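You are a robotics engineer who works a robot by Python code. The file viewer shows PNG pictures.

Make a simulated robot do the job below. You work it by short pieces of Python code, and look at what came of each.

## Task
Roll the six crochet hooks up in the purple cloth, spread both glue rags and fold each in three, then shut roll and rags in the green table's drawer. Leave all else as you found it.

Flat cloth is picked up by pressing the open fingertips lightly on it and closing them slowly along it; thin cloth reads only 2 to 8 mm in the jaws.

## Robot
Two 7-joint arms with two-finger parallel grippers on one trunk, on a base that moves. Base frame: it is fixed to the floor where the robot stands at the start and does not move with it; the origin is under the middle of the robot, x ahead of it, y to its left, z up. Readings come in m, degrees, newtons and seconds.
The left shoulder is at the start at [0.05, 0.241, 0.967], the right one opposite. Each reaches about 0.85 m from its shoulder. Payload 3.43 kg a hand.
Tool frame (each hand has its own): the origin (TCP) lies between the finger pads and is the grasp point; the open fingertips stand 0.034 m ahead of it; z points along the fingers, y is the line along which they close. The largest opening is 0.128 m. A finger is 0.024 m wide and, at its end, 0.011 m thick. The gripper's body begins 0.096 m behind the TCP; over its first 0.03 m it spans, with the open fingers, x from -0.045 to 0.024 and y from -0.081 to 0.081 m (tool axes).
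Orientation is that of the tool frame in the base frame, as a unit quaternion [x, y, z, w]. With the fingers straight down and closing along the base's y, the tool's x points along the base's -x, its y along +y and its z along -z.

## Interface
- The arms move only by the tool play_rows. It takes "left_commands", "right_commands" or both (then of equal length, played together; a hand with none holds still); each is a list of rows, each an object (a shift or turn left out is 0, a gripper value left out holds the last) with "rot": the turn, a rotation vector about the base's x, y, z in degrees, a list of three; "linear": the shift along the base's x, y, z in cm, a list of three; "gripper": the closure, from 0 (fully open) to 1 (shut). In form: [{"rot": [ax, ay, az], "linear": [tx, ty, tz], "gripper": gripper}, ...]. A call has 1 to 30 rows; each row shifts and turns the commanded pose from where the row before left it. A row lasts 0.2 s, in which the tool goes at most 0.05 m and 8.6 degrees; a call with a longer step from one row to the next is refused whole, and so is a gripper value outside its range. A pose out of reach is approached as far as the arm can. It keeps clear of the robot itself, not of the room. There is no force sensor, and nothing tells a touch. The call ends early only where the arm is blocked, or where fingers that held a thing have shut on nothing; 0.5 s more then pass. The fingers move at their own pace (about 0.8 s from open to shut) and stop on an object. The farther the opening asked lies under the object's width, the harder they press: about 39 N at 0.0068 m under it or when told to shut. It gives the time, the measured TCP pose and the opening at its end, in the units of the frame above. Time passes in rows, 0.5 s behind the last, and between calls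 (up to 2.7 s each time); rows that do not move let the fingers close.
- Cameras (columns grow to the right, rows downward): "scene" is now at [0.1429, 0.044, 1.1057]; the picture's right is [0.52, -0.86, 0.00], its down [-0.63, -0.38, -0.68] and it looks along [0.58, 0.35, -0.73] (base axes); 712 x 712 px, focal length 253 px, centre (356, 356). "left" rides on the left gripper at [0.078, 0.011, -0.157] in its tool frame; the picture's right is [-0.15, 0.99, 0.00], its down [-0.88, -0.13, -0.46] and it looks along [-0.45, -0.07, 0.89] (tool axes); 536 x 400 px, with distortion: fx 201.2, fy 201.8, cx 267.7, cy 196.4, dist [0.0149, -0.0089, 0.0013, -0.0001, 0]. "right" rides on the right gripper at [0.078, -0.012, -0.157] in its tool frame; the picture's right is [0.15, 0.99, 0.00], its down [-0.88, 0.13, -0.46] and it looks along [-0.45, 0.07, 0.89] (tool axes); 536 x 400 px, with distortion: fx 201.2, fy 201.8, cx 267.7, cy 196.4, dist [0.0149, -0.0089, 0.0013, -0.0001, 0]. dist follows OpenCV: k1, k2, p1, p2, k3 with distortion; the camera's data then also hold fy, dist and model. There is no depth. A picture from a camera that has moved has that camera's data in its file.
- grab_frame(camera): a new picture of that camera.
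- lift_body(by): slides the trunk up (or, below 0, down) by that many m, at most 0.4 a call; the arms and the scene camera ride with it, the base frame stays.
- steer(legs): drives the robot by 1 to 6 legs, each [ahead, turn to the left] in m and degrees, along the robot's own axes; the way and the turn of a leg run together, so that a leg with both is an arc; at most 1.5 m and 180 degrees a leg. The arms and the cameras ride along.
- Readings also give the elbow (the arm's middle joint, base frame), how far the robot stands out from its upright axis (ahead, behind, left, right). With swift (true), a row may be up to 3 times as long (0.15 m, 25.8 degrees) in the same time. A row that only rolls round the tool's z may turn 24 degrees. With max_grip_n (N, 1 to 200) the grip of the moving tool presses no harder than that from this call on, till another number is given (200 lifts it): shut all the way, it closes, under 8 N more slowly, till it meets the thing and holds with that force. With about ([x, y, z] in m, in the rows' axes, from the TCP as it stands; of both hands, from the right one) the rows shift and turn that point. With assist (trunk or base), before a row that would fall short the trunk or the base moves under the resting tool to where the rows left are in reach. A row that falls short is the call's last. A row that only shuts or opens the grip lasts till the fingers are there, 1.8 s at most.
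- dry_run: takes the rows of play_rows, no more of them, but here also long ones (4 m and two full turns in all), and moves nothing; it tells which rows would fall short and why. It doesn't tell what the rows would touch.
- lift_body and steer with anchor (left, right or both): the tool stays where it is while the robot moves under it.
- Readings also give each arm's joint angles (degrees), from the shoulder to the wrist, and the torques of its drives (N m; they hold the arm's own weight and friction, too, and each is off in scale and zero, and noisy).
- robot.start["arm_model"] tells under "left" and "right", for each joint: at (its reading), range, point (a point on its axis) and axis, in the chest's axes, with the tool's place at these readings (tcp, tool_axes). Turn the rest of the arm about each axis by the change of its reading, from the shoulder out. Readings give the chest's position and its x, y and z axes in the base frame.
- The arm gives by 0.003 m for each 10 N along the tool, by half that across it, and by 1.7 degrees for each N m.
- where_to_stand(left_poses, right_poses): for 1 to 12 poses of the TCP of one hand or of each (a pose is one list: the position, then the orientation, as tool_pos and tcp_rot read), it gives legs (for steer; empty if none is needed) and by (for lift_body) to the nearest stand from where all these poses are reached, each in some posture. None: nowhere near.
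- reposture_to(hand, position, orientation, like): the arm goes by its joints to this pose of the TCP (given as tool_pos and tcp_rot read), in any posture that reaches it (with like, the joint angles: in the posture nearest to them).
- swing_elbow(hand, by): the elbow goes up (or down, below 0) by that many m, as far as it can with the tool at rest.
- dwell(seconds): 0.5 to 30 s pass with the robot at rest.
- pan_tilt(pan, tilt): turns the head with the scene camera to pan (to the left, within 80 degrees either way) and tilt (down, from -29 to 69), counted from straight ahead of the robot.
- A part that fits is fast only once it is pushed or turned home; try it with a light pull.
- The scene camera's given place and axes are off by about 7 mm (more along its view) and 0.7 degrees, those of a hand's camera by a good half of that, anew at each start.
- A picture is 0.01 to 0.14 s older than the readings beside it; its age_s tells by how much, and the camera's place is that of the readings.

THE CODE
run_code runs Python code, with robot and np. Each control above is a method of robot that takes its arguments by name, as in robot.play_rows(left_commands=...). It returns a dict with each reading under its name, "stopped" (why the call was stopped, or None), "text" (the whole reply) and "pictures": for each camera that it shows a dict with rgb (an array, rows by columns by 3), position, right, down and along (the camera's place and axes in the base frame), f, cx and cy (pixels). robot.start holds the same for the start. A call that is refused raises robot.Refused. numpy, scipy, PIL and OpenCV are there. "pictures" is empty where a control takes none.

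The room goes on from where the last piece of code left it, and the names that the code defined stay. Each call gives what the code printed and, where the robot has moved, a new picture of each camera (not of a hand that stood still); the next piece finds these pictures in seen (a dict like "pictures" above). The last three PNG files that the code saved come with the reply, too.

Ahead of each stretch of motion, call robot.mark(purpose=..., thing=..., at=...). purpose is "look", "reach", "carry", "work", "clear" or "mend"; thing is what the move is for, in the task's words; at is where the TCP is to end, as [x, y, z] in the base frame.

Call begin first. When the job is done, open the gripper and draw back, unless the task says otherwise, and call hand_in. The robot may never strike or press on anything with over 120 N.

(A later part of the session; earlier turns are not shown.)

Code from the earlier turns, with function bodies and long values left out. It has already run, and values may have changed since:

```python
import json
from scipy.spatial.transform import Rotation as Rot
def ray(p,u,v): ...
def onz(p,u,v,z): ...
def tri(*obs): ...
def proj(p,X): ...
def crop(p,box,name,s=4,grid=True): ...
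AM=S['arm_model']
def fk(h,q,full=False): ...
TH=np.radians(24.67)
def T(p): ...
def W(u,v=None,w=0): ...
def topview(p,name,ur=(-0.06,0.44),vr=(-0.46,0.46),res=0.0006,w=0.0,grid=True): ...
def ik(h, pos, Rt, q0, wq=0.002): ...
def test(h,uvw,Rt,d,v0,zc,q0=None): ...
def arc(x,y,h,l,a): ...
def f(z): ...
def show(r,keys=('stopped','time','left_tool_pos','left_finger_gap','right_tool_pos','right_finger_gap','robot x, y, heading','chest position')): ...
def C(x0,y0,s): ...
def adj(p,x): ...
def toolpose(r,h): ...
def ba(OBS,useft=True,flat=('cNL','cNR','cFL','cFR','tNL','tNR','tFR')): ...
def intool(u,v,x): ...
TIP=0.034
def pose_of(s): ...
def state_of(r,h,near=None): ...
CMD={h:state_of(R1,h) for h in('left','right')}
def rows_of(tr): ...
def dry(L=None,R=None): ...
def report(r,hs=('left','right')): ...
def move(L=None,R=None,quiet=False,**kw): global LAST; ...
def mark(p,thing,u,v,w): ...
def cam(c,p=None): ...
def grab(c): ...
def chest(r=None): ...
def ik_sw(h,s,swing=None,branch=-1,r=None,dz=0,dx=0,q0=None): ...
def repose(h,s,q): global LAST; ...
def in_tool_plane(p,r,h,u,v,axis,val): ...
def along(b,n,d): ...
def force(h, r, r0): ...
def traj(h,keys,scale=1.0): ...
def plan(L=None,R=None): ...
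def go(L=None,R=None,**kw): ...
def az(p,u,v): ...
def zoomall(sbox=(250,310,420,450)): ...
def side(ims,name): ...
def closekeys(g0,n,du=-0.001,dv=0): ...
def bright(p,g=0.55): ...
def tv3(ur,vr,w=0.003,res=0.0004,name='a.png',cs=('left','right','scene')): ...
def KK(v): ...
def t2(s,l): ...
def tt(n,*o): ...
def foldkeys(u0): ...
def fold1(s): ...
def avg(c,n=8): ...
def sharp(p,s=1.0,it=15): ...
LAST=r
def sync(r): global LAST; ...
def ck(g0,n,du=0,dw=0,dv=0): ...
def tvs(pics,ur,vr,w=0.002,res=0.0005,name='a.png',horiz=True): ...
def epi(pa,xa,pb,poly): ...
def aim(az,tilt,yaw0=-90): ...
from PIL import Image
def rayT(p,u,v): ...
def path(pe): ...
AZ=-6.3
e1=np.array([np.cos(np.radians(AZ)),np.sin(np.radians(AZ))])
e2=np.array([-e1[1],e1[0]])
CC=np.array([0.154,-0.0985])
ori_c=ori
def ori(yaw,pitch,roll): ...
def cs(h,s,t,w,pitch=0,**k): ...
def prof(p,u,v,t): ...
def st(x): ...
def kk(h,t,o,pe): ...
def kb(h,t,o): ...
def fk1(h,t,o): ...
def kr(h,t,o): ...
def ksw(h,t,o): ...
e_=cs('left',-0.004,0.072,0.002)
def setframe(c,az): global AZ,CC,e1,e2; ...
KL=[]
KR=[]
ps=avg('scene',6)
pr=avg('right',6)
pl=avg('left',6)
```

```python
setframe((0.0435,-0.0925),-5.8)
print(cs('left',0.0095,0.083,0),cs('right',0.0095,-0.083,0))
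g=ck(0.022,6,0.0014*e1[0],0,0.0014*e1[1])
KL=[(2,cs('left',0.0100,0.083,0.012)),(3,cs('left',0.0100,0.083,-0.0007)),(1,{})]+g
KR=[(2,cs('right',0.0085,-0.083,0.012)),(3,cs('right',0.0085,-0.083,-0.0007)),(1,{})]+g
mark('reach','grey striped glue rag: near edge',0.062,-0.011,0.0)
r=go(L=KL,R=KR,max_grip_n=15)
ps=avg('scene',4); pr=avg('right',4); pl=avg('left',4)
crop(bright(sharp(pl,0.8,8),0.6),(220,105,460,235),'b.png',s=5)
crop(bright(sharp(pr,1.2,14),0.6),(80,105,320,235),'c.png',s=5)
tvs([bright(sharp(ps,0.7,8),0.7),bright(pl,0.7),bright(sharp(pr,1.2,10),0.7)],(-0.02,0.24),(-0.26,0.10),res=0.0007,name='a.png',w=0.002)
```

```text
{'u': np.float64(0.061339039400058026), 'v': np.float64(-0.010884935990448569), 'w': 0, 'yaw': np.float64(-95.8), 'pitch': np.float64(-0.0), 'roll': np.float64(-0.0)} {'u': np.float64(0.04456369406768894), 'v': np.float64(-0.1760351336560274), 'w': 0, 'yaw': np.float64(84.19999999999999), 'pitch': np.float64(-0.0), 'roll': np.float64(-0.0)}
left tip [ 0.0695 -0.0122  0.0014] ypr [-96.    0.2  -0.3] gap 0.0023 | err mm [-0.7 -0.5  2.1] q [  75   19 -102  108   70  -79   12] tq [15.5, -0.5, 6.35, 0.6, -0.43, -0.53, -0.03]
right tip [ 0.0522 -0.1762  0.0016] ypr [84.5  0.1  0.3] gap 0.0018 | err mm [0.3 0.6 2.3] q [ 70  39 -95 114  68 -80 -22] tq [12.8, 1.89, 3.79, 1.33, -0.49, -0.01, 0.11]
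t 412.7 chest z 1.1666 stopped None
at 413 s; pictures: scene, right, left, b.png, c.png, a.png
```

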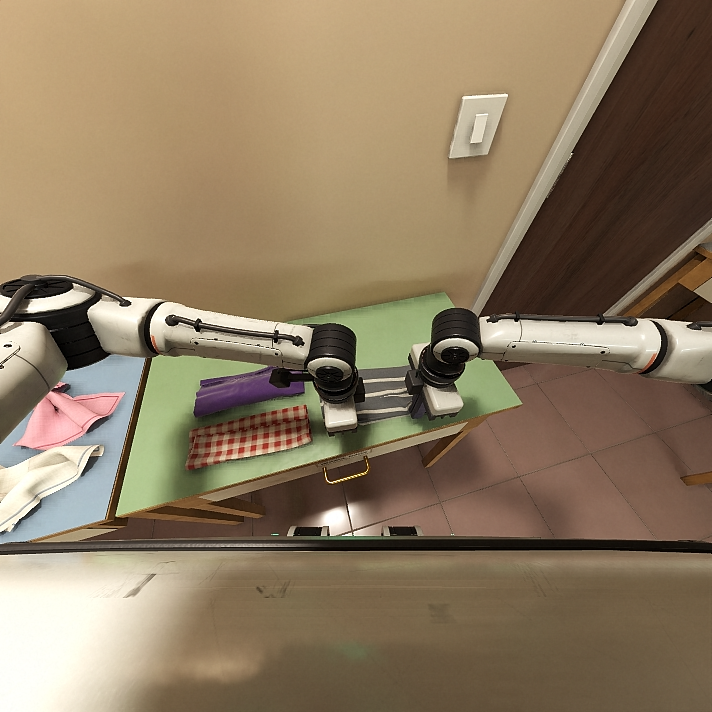

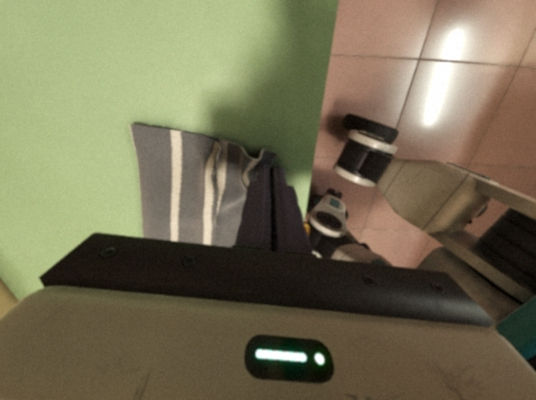

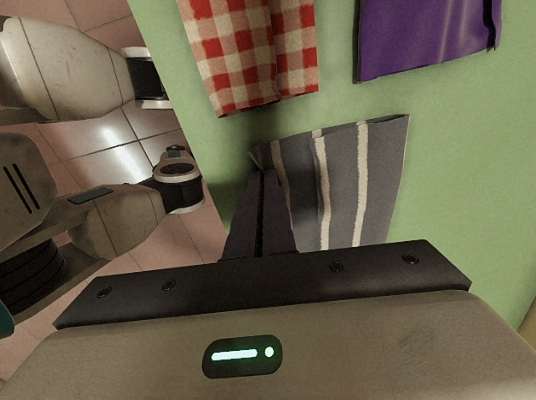

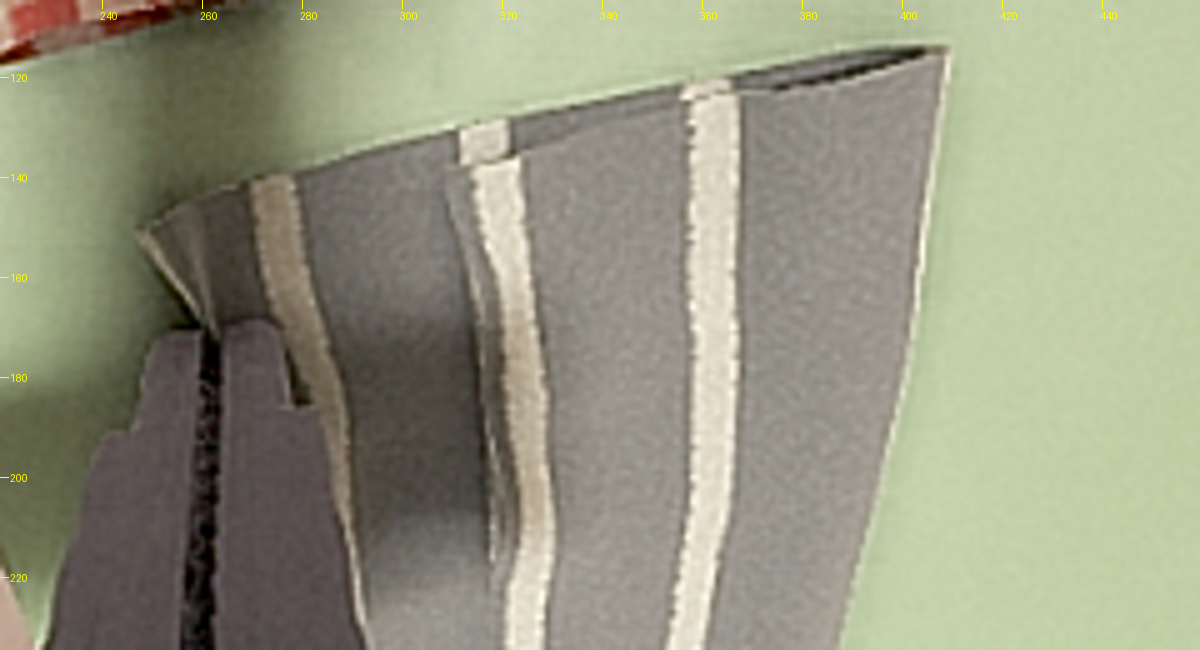

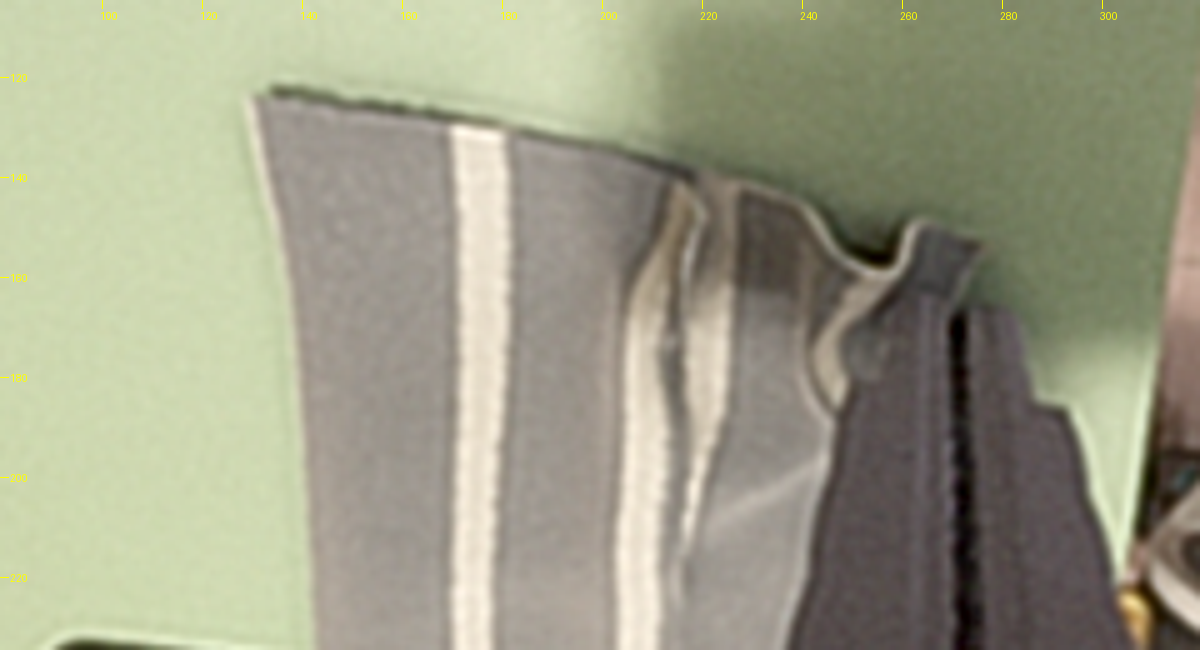

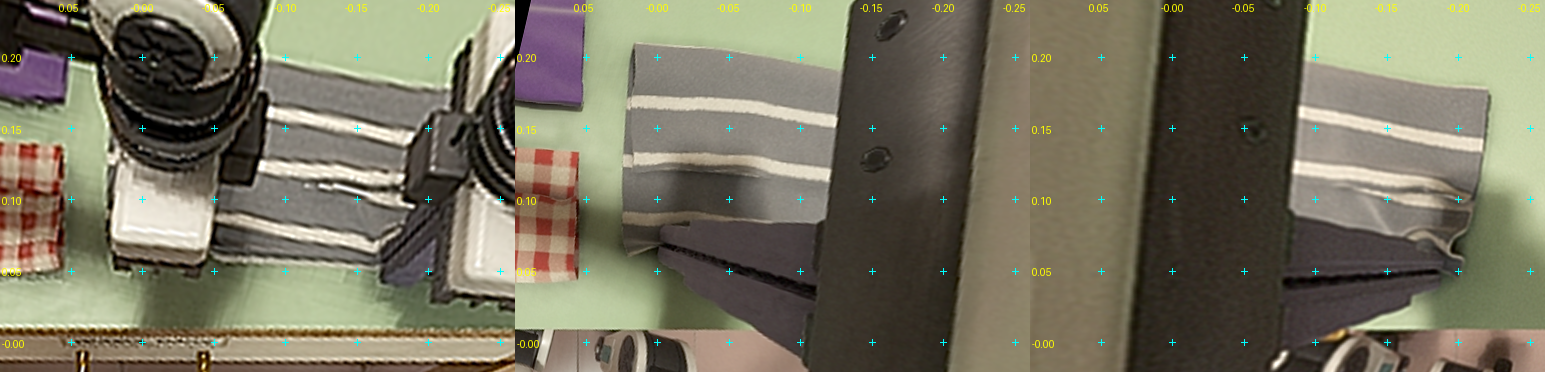

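```python
def fk2(h,t,s0,k,pe):
    P=[(2,0.009,0.022,-4),(2,0.027,0.037,-10),(2,0.050,0.042,-17),(2,0.072,0.036,-24),(3,0.090,0.022,pe)]
    return [(n,cs(h,s0+0.05+(x-0.05)*k,t,w*k,pi)) for n,x,w,pi in P]
for pe in [-34,-31,-28,-25]:
    d=dry(L=fk2('left',0.083,0.018,1,pe),R=fk2('right',-0.083,0.017,1.15,pe))
    if 'every row is in reach' in d['text']: break
print(pe)
e_=cs('left',0.108,0.083,0.022);print(e_, 'wrist far side u',e_['u']+0.30*np.sin(np.radians(-pe))+0.06)
print(AM if not isinstance(AM,dict) else AM.keys())
```

```text
11 rows: every row is in reach
-34
{'u': np.float64(0.15933478921969366), 'v': np.float64(-0.020838981262968778), 'w': 0.022, 'yaw': np.float64(-95.8), 'pitch': np.float64(-0.0), 'roll': np.float64(-0.0)} wrist far side u 0.3870926602609177
dict_keys(['left', 'right'])
at 413 s; pictures: scene
```

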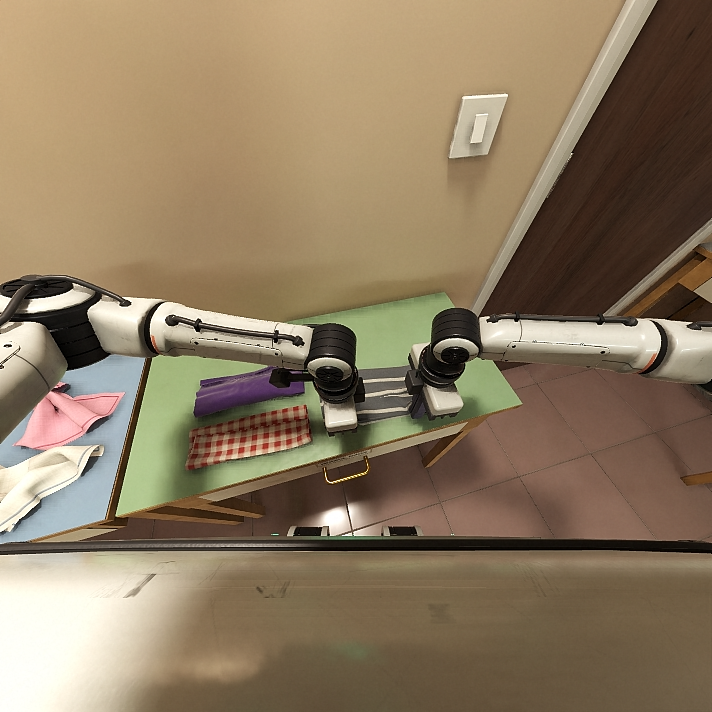

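```python
a_=AM['left'];js=a_['joints'] if 'joints' in a_ else None
dw_=np.linalg.norm(np.array(js[5]['point'])-np.array(a_['tcp']))+TIP if js else 0.34
print('wrist behind tips',dw_)
pe=-30 if 0.16+dw_*0.5+0.06<0.395 else -27
print(pe,0.16+dw_*np.sin(np.radians(-pe))+0.06)
mark('work','grey striped glue rag: fold the near third over',e_['u'],e_['v'],0.022)
r=go(L=fk2('left',0.083,0.018,1,pe),R=fk2('right',-0.083,0.017,1.15,pe))
ps=avg('scene',6); pr=avg('right',6); pl=avg('left',6)
crop(bright(sharp(pl,0.8,8),0.6),(170,105,370,235),'b.png',s=5)
crop(bright(sharp(pr,1.2,14),0.6),(170,105,370,235),'c.png',s=5)
tvs([bright(sharp(ps,0.7,8),0.7),bright(pl,0.7),bright(sharp(pr,1.2,10),0.7)],(0.02,0.26),(-0.26,0.10),res=0.0007,name='a.png',w=0.004)
```

```text
wrist behind tips 0.34
-30 0.38999999999999996
left tip [ 0.1595 -0.0209  0.0223] ypr [-96.7 -29.8   3.2] gap 0.0021 | err mm [ 0.2 -0.1  0.3] q [ 73   7 -90  51 102 -96 -37] tq [22.5, -0.36, 5.96, 0.85, -0.07, -0.98, -0.03]
right tip [ 0.1482 -0.1872  0.0248] ypr [ 83.  -29.7   3.6] gap 0.0018 | err mm [ 0.7 -0.7 -0.5] q [  74    5  -90   40   94 -104  -64] tq [19.85, 0.02, 3.05, 0.54, -0.2, -0.49, 0.09]
t 415.5 chest z 1.1666 stopped None
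at 415 s; pictures: scene, right, left, b.png, c.png, a.png
```

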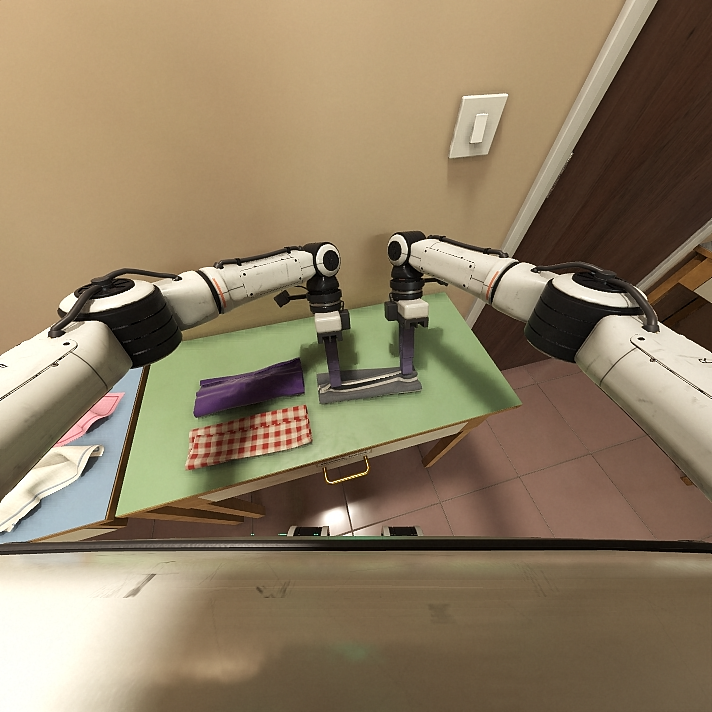

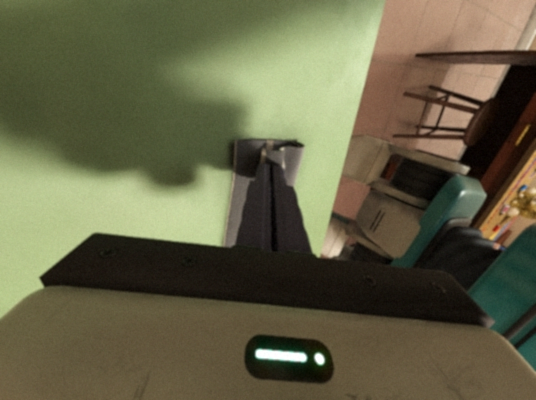

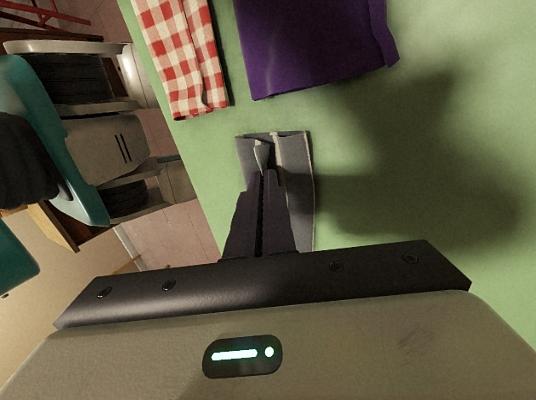

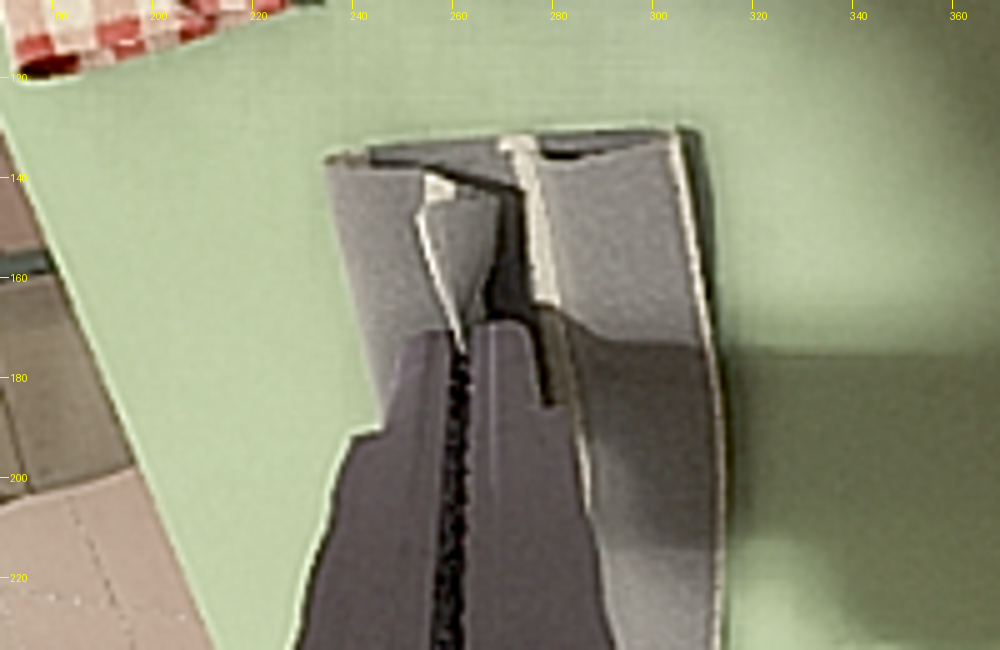

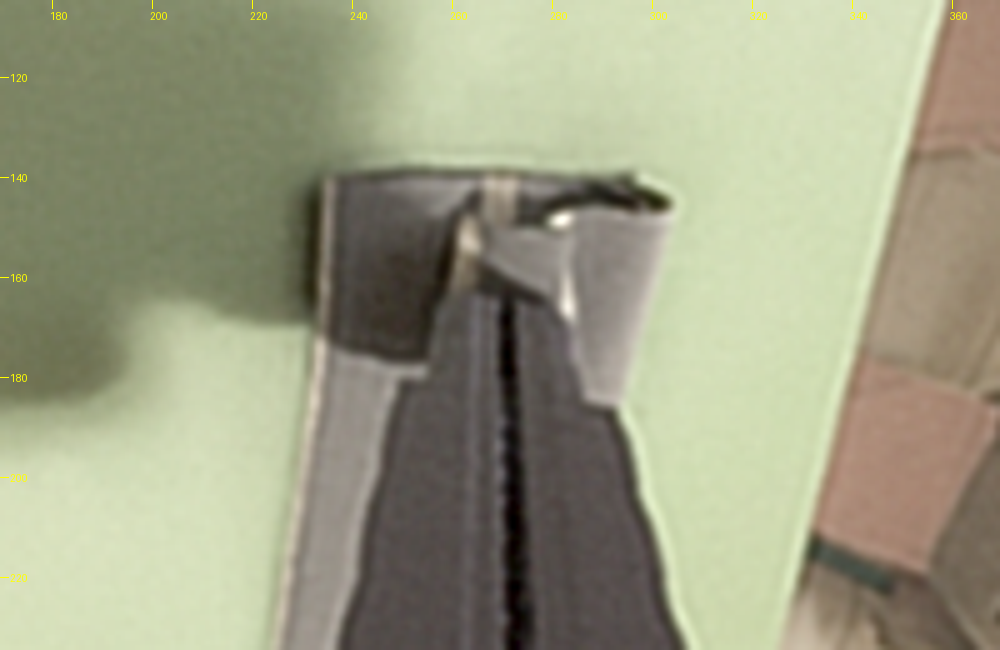

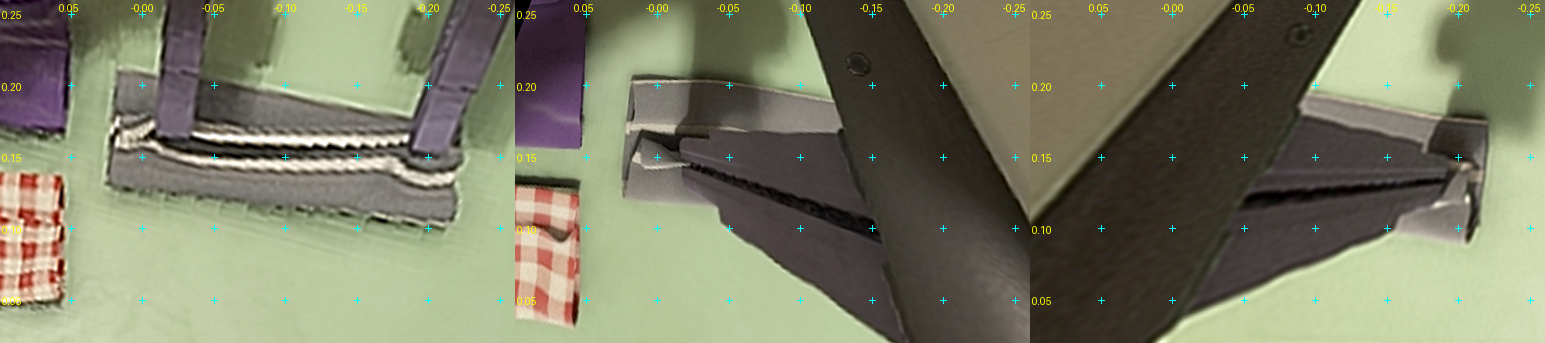

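```python
def kr2(h,t,o): return [(3,cs(h,0.117+o,t,0.024,-24,gap=0.02)),(3,cs(h,0.135+o,t,0.022,-9,gap=0.036)),(3,cs(h,0.151+o,t,0.014,0)),(3,cs(h,0.153+o,t,0.0022,0)),(1,{}),(4,cs(h,0.145+o,t,0.055,0))]
e_=cs('left',0.153,0.083,0.002)
mark('work','grey striped glue rag: lay the second flap flat',e_['u'],e_['v'],0.002)
r=go(L=kr2('left',0.083,0.0),R=kr2('right',-0.083,0.0),max_grip_n=200)
ps=avg('scene',6); pr=avg('right',6); pl=avg('left',6)
crop(bright(sharp(pl,0.8,8),0.6),(170,105,330,235),'b.png',s=6)
crop(bright(sharp(pr,1.2,14),0.6),(210,105,370,235),'c.png',s=6)
tvs([bright(sharp(ps,0.7,8),0.7),bright(pl,0.7),bright(sharp(pr,1.2,10),0.7)],(0.02,0.26),(-0.26,0.10),res=0.0007,name='a.png',w=0.004)
```

```text
left tip [ 0.1968 -0.0236  0.055 ] ypr [-95.7  -0.1  -0.1] gap 0.0361 | err mm [0.6 0.9 0. ] q [ 82  18 -96  87  83 -81 -11] tq [20.85, -0.74, 9.14, 0.28, -0.04, -0.16, -0.07]
right tip [ 0.1796 -0.1908  0.0549] ypr [84.   0.   0.2] gap 0.0359 | err mm [ 0.3 -1.1 -0.1] q [ 79  27 -91  86  81 -84 -39] tq [18.02, 0.56, 5.17, 1.09, -0.03, 0.05, 0.05]
t 419.3 chest z 1.1653 stopped None
at 419 s; pictures: scene, right, left, b.png, c.png, a.png
```

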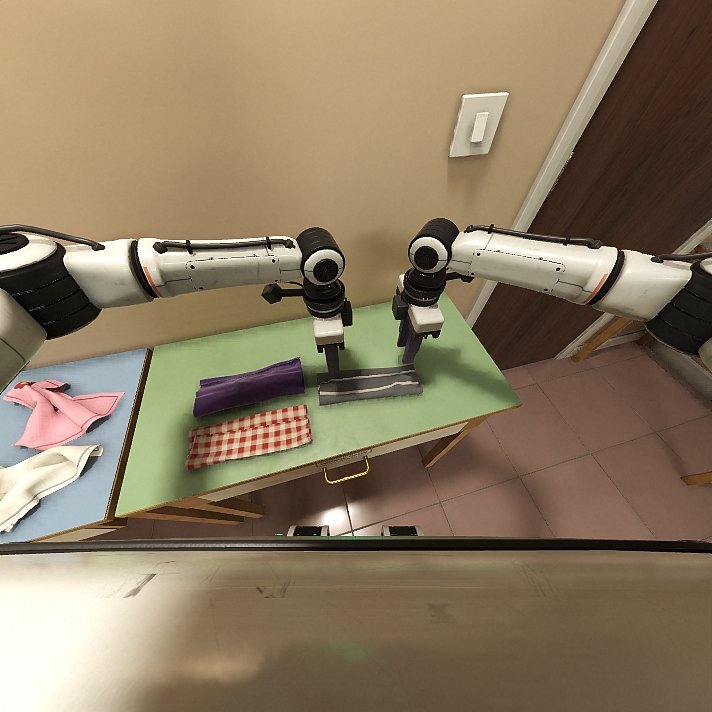

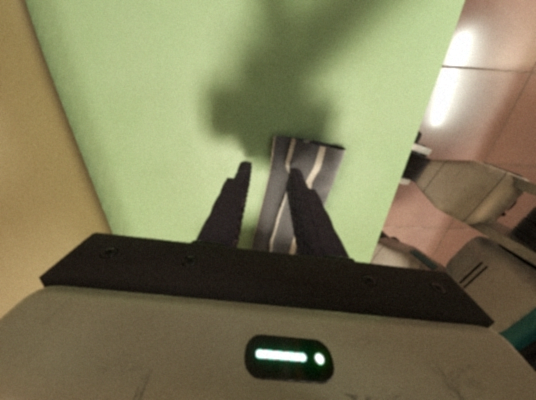

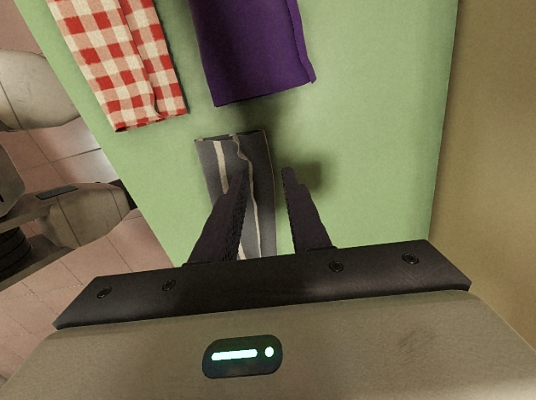

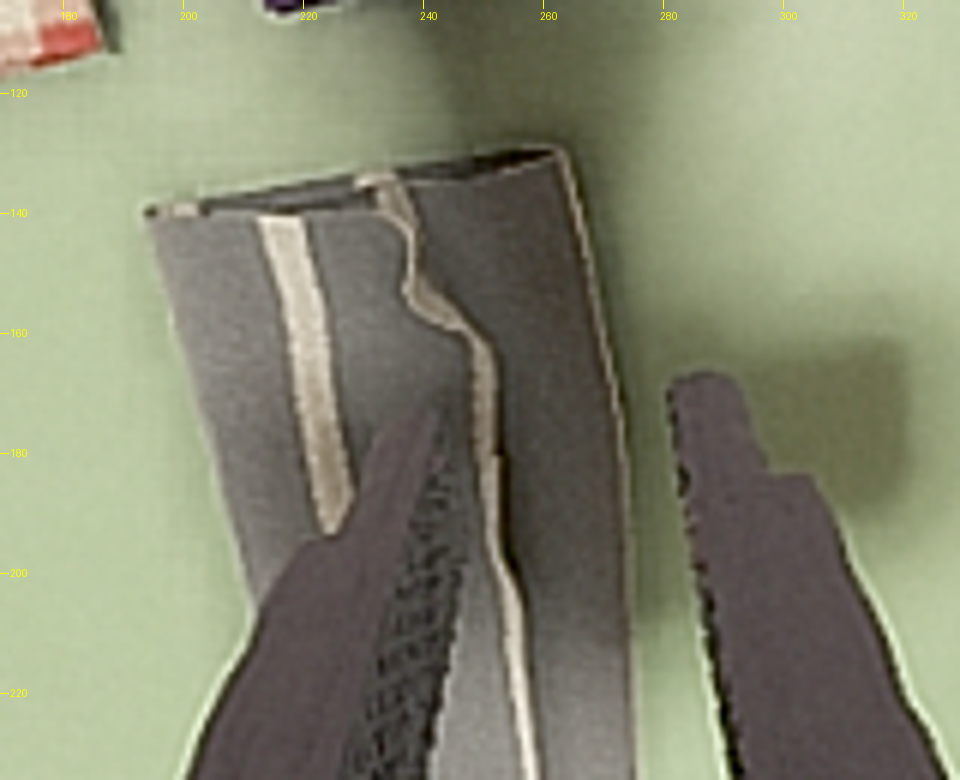

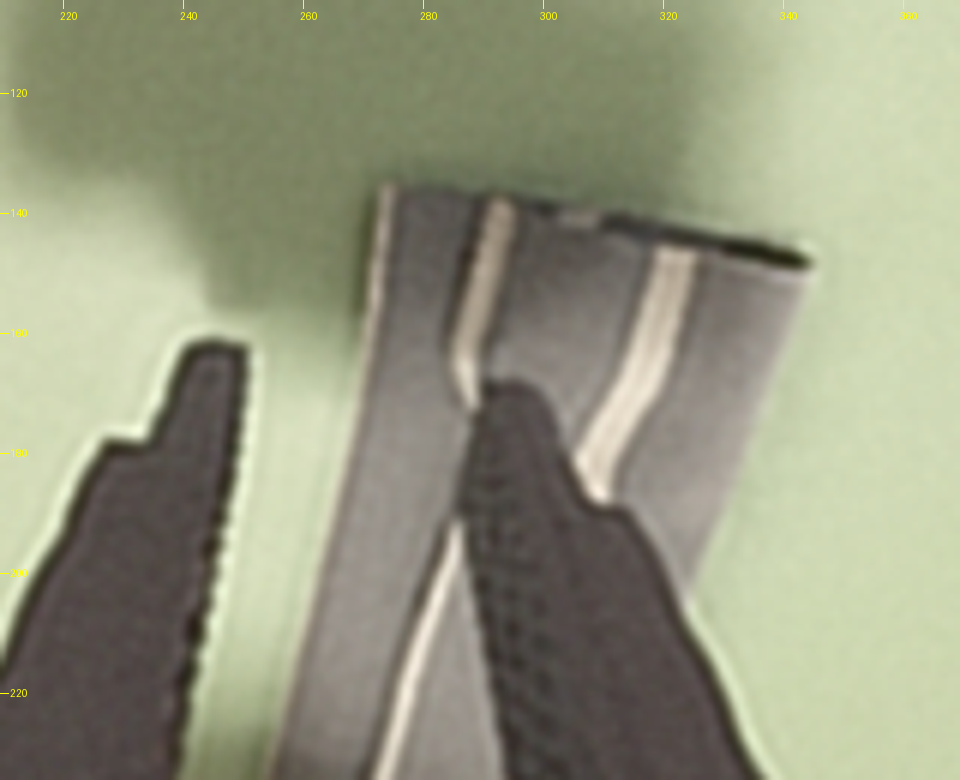

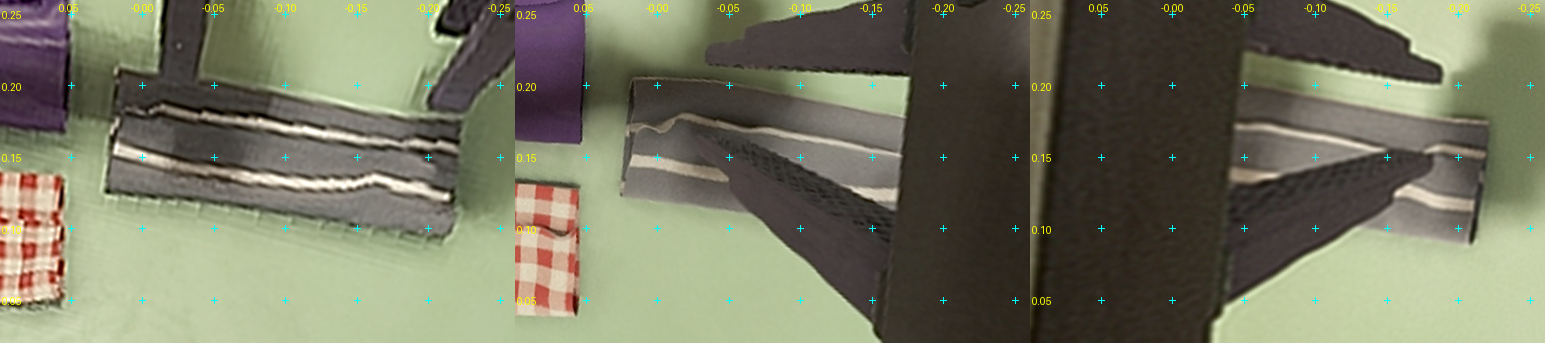

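```python
print(json.dumps(AM['left'])[:1500])
print(LAST['text'])
print(robot.start['text'][:1500])
Image.fromarray(pl['rgb']).resize((1072,800),Image.LANCZOS).save('l.png')
```

```text
{"at": [15.01, 114.64, -1.14, 117.06, 118.16, -91.6, 24.16], "range": [[-66.0, 170.0], [-23.0, 147.0], [-147.0, 147.0], [2.0, 144.0], [-164.0, 164.0], [-115.0, 115.0], [-172.0, 172.0]], "point": [[0.05, 0.1767, 0.0], [0.05, 0.2411, 0.0], [0.04, 0.3257, 0.0375], [0.0359, 0.5231, 0.1297], [0.1305, 0.5004, 0.1421], [0.3168, 0.4175, 0.1486], [0.3169, 0.4172, 0.0936]], "axis": [[0.0, -1.0, 0.0], [0.9659, 0.0, 0.2591], [0.108, -0.9089, -0.4027], [0.2162, 0.4169, -0.8829], [-0.9133, 0.4061, -0.0319], [-0.4064, -0.9137, 0.0037], [-0.002, 0.0049, 1.0]], "slides": [false, false, false, false, false, false, false], "tcp": [0.3173, 0.4164, -0.0874], "tool_axes": [[-1.0, -0.0031, -0.002], [-0.0031, 1.0, -0.0049], [0.002, -0.0049, -1.0]]}
time: 419.3
left_tool_pos: [0.6662, 0.3307, 0.839]
left_tcp_rot: [0.581, 0.814, -0.001, 0.0]
left_finger_gap: 0.0361
left_joint angles: [82.3, 18.5, -95.9, 87.1, 83.2, -81.4, -11.3]
left_joint torques: [20.85, -0.74, 9.14, 0.28, -0.04, -0.16, -0.07]
left_elbow: [0.501, 0.576, 1.123]
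right_tool_pos: [0.7204, 0.1715, 0.8389]
right_tcp_rot: [0.813, -0.583, -0.001, -0.001]
right_finger_gap: 0.0359
right_joint angles: [79.1, 26.9, -90.8, 86.3, 80.7, -83.6, -39.0]
right_joint torques: [18.02, 0.56, 5.17, 1.09, -0.03, 0.05, 0.05]
right_elbow: [0.599, -0.101, 1.111]
left joints allow a turn about the tool's z of: [160.0, -180.0]
right joints allow a turn about the tool's z of: [210.0, -130.0]
trunk travel left (down, up): [-0.337, 0.064]
robot x, y, heading: [0.2123, 0.1978, 9.8]
stands out: [0.56, 0.28, 0.38, 0.42]
chest position: [0.2121, 0.2018, 1.1653]
chest axes: [[0.9858, 0.168, 0.0002], [-0.168, 0.9858, -0.0001], [-0.0002, 0.0, 1.0]]
head pan, tilt: [0.1, 55.1]
time: 0.0
left_tool_pos: [0.3173, 0.4164, 0.8794]
left_tcp_rot: [-0.002, 1.0, -0.003, 0.001]
left_finger_gap: 0.1279
left_joint angles: [15.0, 114.6, -1.1, 117.1, 118.2, -91.6, 24.2]
left_joint torques: [6.32, 8.09, 7.69, -3.95, -0.12, -0.06, -0.06]
left_elbow: [0.036, 0.523, 1.096]
right_tool_pos: [0.4363, 0.0588, 0.8956]
right_tcp_rot: [0.0, 1.0, -0.001, 0.001]
right_finger_gap: 0.1279
right_joint angles: [112.1, -0.1, -88.5, 72.4, -69.4, 97.9, -105.9]
right_joint torques: [16.74, 2.76, 4.6, -1.37, -0.07, 0.12, 0.1]
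right_elbow: [0.337, -0.221, 1.084]
trunk travel left (down, up): [-0.138, 0.263]
robot x, y, heading: [-0.0006, 0.0005, -0.2]
stands out: [0.48, 0.28, 0.59, 0.29]
chest position: [0.0, 0.0, 0.9668]
chest axes: [[1.0, 0.0, 0.0], [0.0, 1.0, 0.0], [0.0, 0.0, 1.0]]
head pan, tilt: [31.1, 47.1]
at 419 s; pictures: l.png
```

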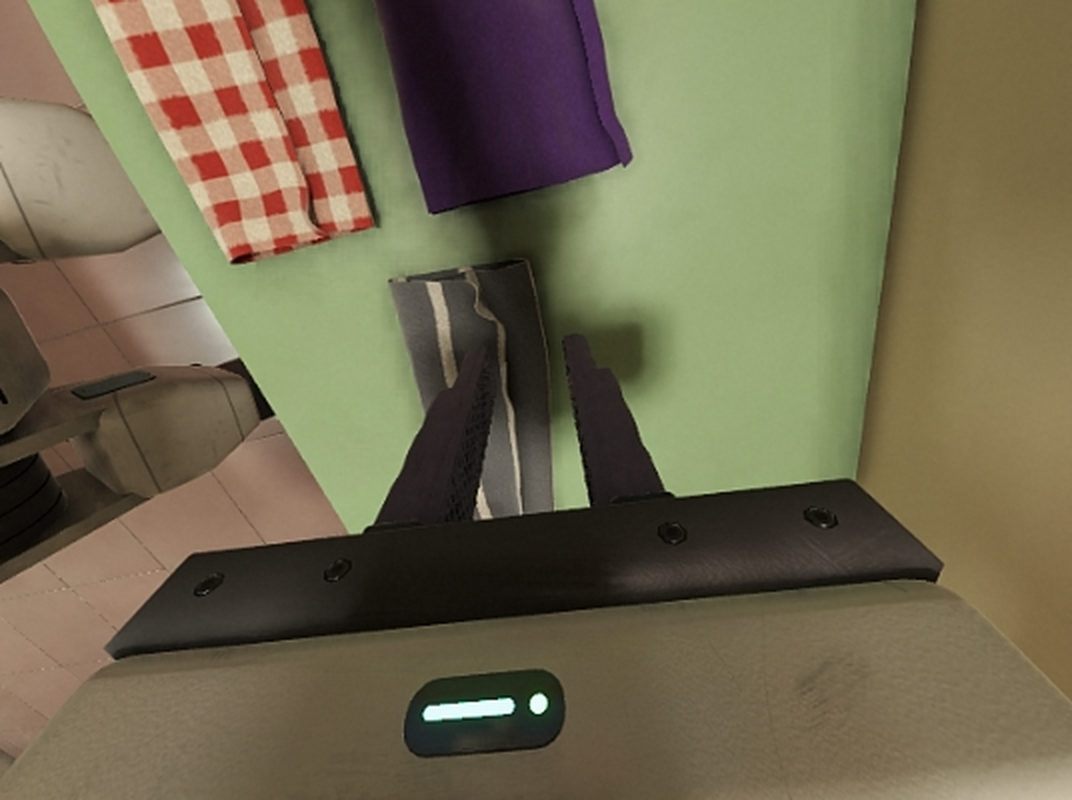

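```python
Q0={h:np.array(LAST[h+'_joint angles']) for h in('left','right')}
def rch(h,s,stand,q0=None):
    s=np.r_[s,0.02];p,Rt=pose_of(s);c=W(stand[0],stand[1],stand[3]-0.75);Rc=Rot.from_euler('z',TH+stand[2],degrees=True).as_matrix() if abs(TH)>2 else Rot.from_euler('z',TH+np.radians(stand[2])).as_matrix()
    q,e,a=ik(h,Rc.T@(p-c),Rc.T@Rt,Q0[h] if q0 is None else q0);return q.round().astype(int),round(e,4),round(a,1)
print(TH,rch('left',CMD['left'][:6],(-0.271,0.045,-14.9,1.166)))
tests={'red L':('left',[0.088,0.27,0,0,0,0]),'red R':('right',[0.088,0.09,0,0,0,0]),
 'grey L':('left',[0.155,-0.015,0,-7,0,0]),'grey R':('right',[0.13,-0.18,0,-7,0,0]),
 'greyF L':('left',[0.075,-0.015,0,0,0,0]),'greyF R':('right',[0.075,-0.18,0,0,0,0]),
 'roll':('left',[0.205,0.173,0,-90,0,0]),'roll p':('left',[0.205,0.173,0,-90,12,0]),
 'drw red L':('left',[-0.03,0.21,-0.10,0,0,0]),'drw red R':('right',[-0.03,0.04,-0.10,0,0,0]),
 'drw grey L':('left',[-0.03,-0.045,-0.10,0,0,0]),'drw grey R':('right',[-0.03,-0.21,-0.10,0,0,0]),
 'drw roll':('left',[-0.12,0.13,-0.10,-90,0,0])}
for stand in [(-0.46,0.07,0,1.10),(-0.46,0.09,-8,1.10)]:
    print(stand)
    for k,(h,s) in tests.items(): print('  ',k,*rch(h,s,stand))
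```

```text
0.4305727264670011 (array([ 82,  19, -96,  87,  83, -81, -11]), np.float64(0.0), np.float64(0.0))
(-0.46, 0.07, 0, 1.1)
   red L [ 82  32 -93  76  85 -82  44] 0.0 0.0
   red R [ 79  -2 -86  51  79 -86  53] 0.0 0.0
   grey L [ 82 -21 -90  17  84 -79  31] 0.0301 4.4
   grey R [ 79  31 -85  61  82 -85  37] 0.0 0.0
   greyF L [ 82 -15 -92  38  85 -83  53] 0.0 0.0
   greyF R [ 78  40 -86  80  81 -85  40] 0.0 0.0
   roll [ 82  -9 -88   8  86 -81 -73] 0.0149 2.2
   roll p [ 83   7 -95  43  82 -71 -52] 0.0 0.0
   drw red L [ 67  34 -93  97  69 -77  66] 0.0 0.0
   drw red R [ 59  16 -83  87  61 -87  70] 0.0 0.0
   drw grey L [ 68 -12 -96  59  72 -78  73] 0.0 0.0
   drw grey R [ 63  54 -88 100  71 -74  48] 0.0 0.0
   drw roll [  72   24 -105  109   66  -75    1] 0.0 0.0
(-0.46, 0.09, -8, 1.1)
   red L [ 82  44 -93  86  85 -81  51] 0.0 0.0
   red R [ 80 -14 -87  37  80 -85  43] 0.0 0.0
   grey L [ 82 -20 -90   8  86 -81  29] 0.0145 2.1
   grey R [ 81  16 -86  44  83 -84  27] 0.0 0.0
   greyF L [ 82  -4 -92  50  85 -84  62] 0.0 0.0
   greyF R [ 79  29 -86  69  81 -85  32] 0.0 0.0
   roll [ 83   5 -91  23  89 -83 -64] 0.0001 0.0
   roll p [ 84  21 -96  58  80 -72 -42] 0.0 0.0
   drw red L [ 66  42 -93 104  67 -76  73] 0.0 0.0
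   drw red R [ 61   9 -85  80  62 -85  64] 0.0 0.0
   drw grey L [ 68  -4 -94  65  71 -79  80] 0.0 0.0
   drw grey R [ 65  44 -87  91  71 -76  41] 0.0 0.0
   drw roll [  71   29 -105  114   64  -76    8] 0.0 0.0
at 419 s; pictures: none, as the robot has not moved
```

```python
def chest_state(h,ah,la,z,pitch,yawoff=0):
    c,Rc=chest(LAST);p=T(c+Rc[:,0]*ah+Rc[:,1]*la);az=-14.9
    o=ori_c(h,pitch,az)
    return np.array([p[0],p[1],z-0.75,o['yaw']+yawoff,o['pitch'],o['roll'],0.0])
def probe(h,la,z,pitch,a0=0.34,a1=0.06):
    ahs=np.arange(a0,a1-1e-6,-0.0125)
    tr=np.vstack([CMD[h],chest_state(h,a0,la,0.85,0),chest_state(h,a0,la,0.78,pitch)]+[chest_state(h,a,la,z,pitch) for a in ahs])
    d=robot.dry_run(**{h+'_commands':rows_of(tr)})['text']
    import re
    m=re.search(r'row (\d+): ([^;]*)',d)
    return (round(float(ahs[max(0,int(m.group(1))-3)]),3),m.group(1),m.group(2)) if m else d[:80]
for la in [-0.05,-0.12]:
    for z,pi in [(0.72,-40),(0.65,-40),(0.60,-35),(0.645,0),(0.645,10)]:
        print(la,z,pi,probe('right',la,z,pi))
```

```text
-0.05 0.72 -40 (0.115, '21', "the arm would meet the robot's body")
-0.05 0.65 -40 (0.127, '20', "the arm would meet the robot's body")
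-0.05 0.6 -35 (0.165, '17', "the arm would meet the robot's body")
-0.05 0.645 0 (0.165, '17', "the arm would meet the robot's body")
-0.05 0.645 10 (0.202, '14', "the arm would meet the robot's body")
-0.12 0.72 -40 (0.115, '21', "the arm would meet the robot's body")
-0.12 0.65 -40 (0.127, '20', "the arm would meet the robot's body")
-0.12 0.6 -35 (0.165, '17', "the arm would meet the robot's body")
-0.12 0.645 0 (0.165, '17', "the arm would meet the robot's body")
-0.12 0.645 10 (0.202, '14', "the arm would meet the robot's body")
at 419 s; pictures: scene
```

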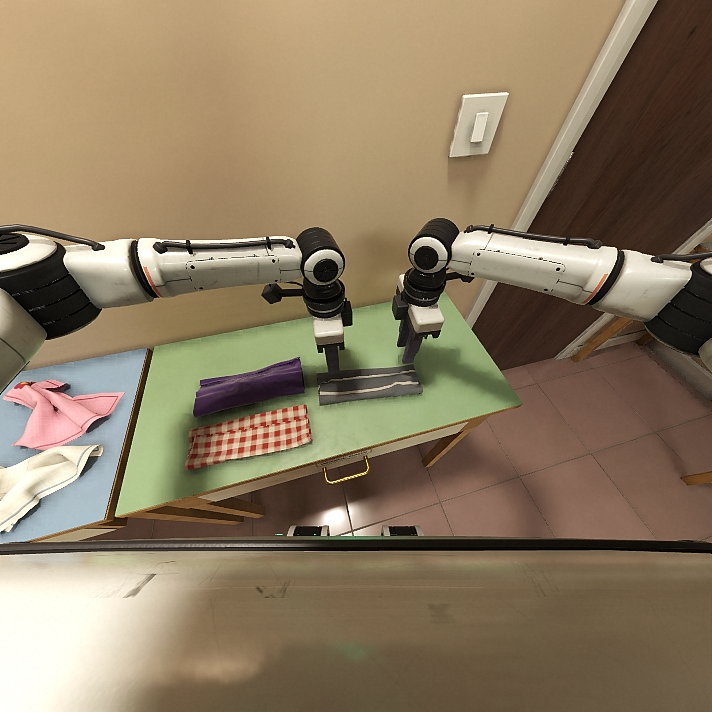

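```python
tests={'red L':('left',[0.088,0.27,0,0,0,0]),'red R':('right',[0.088,0.09,0,0,0,0]),
 'grey L':('left',[0.152,-0.012,0,-7,0,0]),'grey R':('right',[0.127,-0.183,0,-7,0,0]),
 'roll':('left',[0.205,0.173,0,-90,0,0]),
 'drw red L':('left',[-0.03,0.21,-0.10,0,0,0]),'drw red R':('right',[-0.03,0.04,-0.10,0,0,0]),
 'drw grey L':('left',[-0.03,-0.045,-0.10,0,0,0]),'drw grey R':('right',[-0.03,-0.21,-0.10,0,0,0]),
 'drw roll':('left',[-0.12,0.13,-0.10,-90,0,0]),'handle':('right',[-0.028,0.003,-0.105,90,25,0]),'handle end':('right',[-0.25,0.003,-0.105,90,3,0])}
for stand in [(-0.435,0.089,-14.9,1.166),(-0.435,0.087,-11,1.166),(-0.435,0.089,0,1.166)]:
    print(stand)
    for k,(h,s) in tests.items(): print('  ',k,*rch(h,s,stand))
```

```text
(-0.435, 0.089, -14.9, 1.166)
   red L [ 74  56 -95  96  79 -73  57] 0.0 0.0
   red R [ 72 -21 -90  34  75 -79  42] 0.009 1.3
   grey L [ 76  -1 -93  36  84 -77  46] 0.0 0.0
   grey R [ 75   5 -88  35  81 -78  22] 0.0 0.0
   roll [ 77  26 -94  52  87 -75 -48] 0.0 0.0
   drw red L [ 54  49 -93 107  57 -69  79] 0.0 0.0
   drw red R [ 55  -1 -89  70  56 -79  58] 0.0 0.0
   drw grey L [ 59   4 -93  70  62 -75  86] 0.0 0.0
   drw grey R [ 58  33 -88  81  65 -71  37] 0.0 0.0
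   drw roll [  61   34 -108  114   52  -71   15] 0.0 0.0
   handle [  54   13 -103   95   26  -70   -6] 0.0 0.0
   handle end [  48   19 -108  118   36  -84    3] 0.0 0.0
(-0.435, 0.087, -11, 1.166)
   red L [ 74  50 -95  92  79 -74  55] 0.0 0.0
   red R [ 72 -18 -90  34  76 -80  43] 0.0 0.0
   grey L [ 76 -12 -93  20  85 -77  37] 0.0 0.0
   grey R [ 74  14 -87  45  80 -78  28] 0.0 0.0
   roll [ 77  18 -94  44  87 -76 -53] 0.0 0.0
   drw red L [ 55  45 -93 103  58 -71  76] 0.0 0.0
   drw red R [ 54   4 -87  74  55 -80  61] 0.0 0.0
   drw grey L [ 60  -1 -95  66  63 -75  83] 0.0 0.0
   drw grey R [ 57  39 -87  86  65 -71  40] 0.0 0.0
   drw roll [  62   30 -109  111   53  -71   12] 0.0 0.0
   handle [  53   17 -103   98   25  -72   -3] 0.0 0.0
   handle end [  46   22 -108  119   35  -85    6] 0.0 0.0
(-0.435, 0.089, 0, 1.166)
   red L [ 75  31 -94  78  80 -76  49] 0.0 0.0
   red R [ 71   3 -87  59  73 -82  57] 0.0 0.0
   grey L [ 74 -21 -90  20  79 -74  36] 0.0293 4.2
   grey R [ 72  36 -86  66  79 -78  38] 0.0 0.0
   roll [ 76 -11 -90   8  86 -75 -71] 0.0103 1.5
   drw red L [ 58  30 -94  93  60 -73  69] 0.0 0.0
   drw red R [ 50  18 -83  86  53 -82  69] 0.0 0.0
   drw grey L [ 60 -17 -99  49  68 -72  72] 0.0 0.0
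   drw grey R [ 54  55 -89  97  65 -65  47] 0.0 0.0
   drw roll [  64   18 -109  102   58  -71    4] 0.0 0.0
   handle [  51   28 -101  106   21  -75    5] 0.0 0.0
   handle end [  42   30 -107  125   30  -86   14] 0.0 0.0
at 419 s; pictures: none, as the robot has not moved
```

```python
mark('reach',"green table's drawer",-0.028,0.003,-0.105)
r=robot.steer(legs=[[-0.17,0]]);sync(r)
print(r['text'])
print(CMD)
def base_T(r):
    x,y,hd=r['robot x, y, heading'];p=T(np.array([x,y,0.75]));return p[0].round(4),p[1].round(4),round(hd-np.degrees(TH),1)
print(base_T(r))
ps=avg('scene',8); pr=avg('right',6); pl=avg('left',6)
crop(bright(sharp(ps,0.7,8),0.7),(290,360,430,450),'a.png',s=8)
Image.fromarray(bright(sharp(pl,0.8,6),0.7)['rgb']).resize((1072,800),Image.LANCZOS).save('b.png')
```

```text
time: 420.6
left_tool_pos: [0.4913, 0.3007, 0.8396]
left_tcp_rot: [0.581, 0.814, 0.0, 0.0]
left_finger_gap: 0.0361
left_joint angles: [82.3, 18.5, -96.0, 87.1, 83.1, -81.3, -11.3]
left_joint torques: [21.39, -0.46, 9.06, -0.06, -0.23, -0.01, -0.07]
left_elbow: [0.327, 0.547, 1.123]
right_tool_pos: [0.5455, 0.1418, 0.8393]
right_tcp_rot: [0.813, -0.583, 0.0, -0.001]
right_finger_gap: 0.0359
right_joint angles: [79.1, 26.9, -90.9, 86.4, 80.6, -83.6, -39.0]
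right_joint torques: [18.25, 0.89, 5.12, 1.02, -0.18, 0.15, 0.11]
right_elbow: [0.425, -0.131, 1.111]
trunk travel left (down, up): [-0.337, 0.065]
robot x, y, heading: [0.038, 0.1709, 9.4]
stands out: [0.56, 0.28, 0.38, 0.42]
chest position: [0.0367, 0.1719, 1.1653]
chest axes: [[0.9858, 0.168, 0.002], [-0.168, 0.9858, 0.0], [-0.002, -0.0003, 1.0]]
head pan, tilt: [0.1, 55.0]
{'left': array([  0.02535434,   0.02213791,   0.0556    , -95.70539573,  -0.        ,  -0.        ,   0.036     ]), 'right': array([ 0.00834291, -0.14484773,  0.05530007, 84.04164896,  0.09950918,  0.05672642,  0.036     ])}
(np.float64(-0.4407), np.float64(0.0934), np.float64(-15.3))
at 421 s; pictures: scene, right, left, a.png, b.png
```

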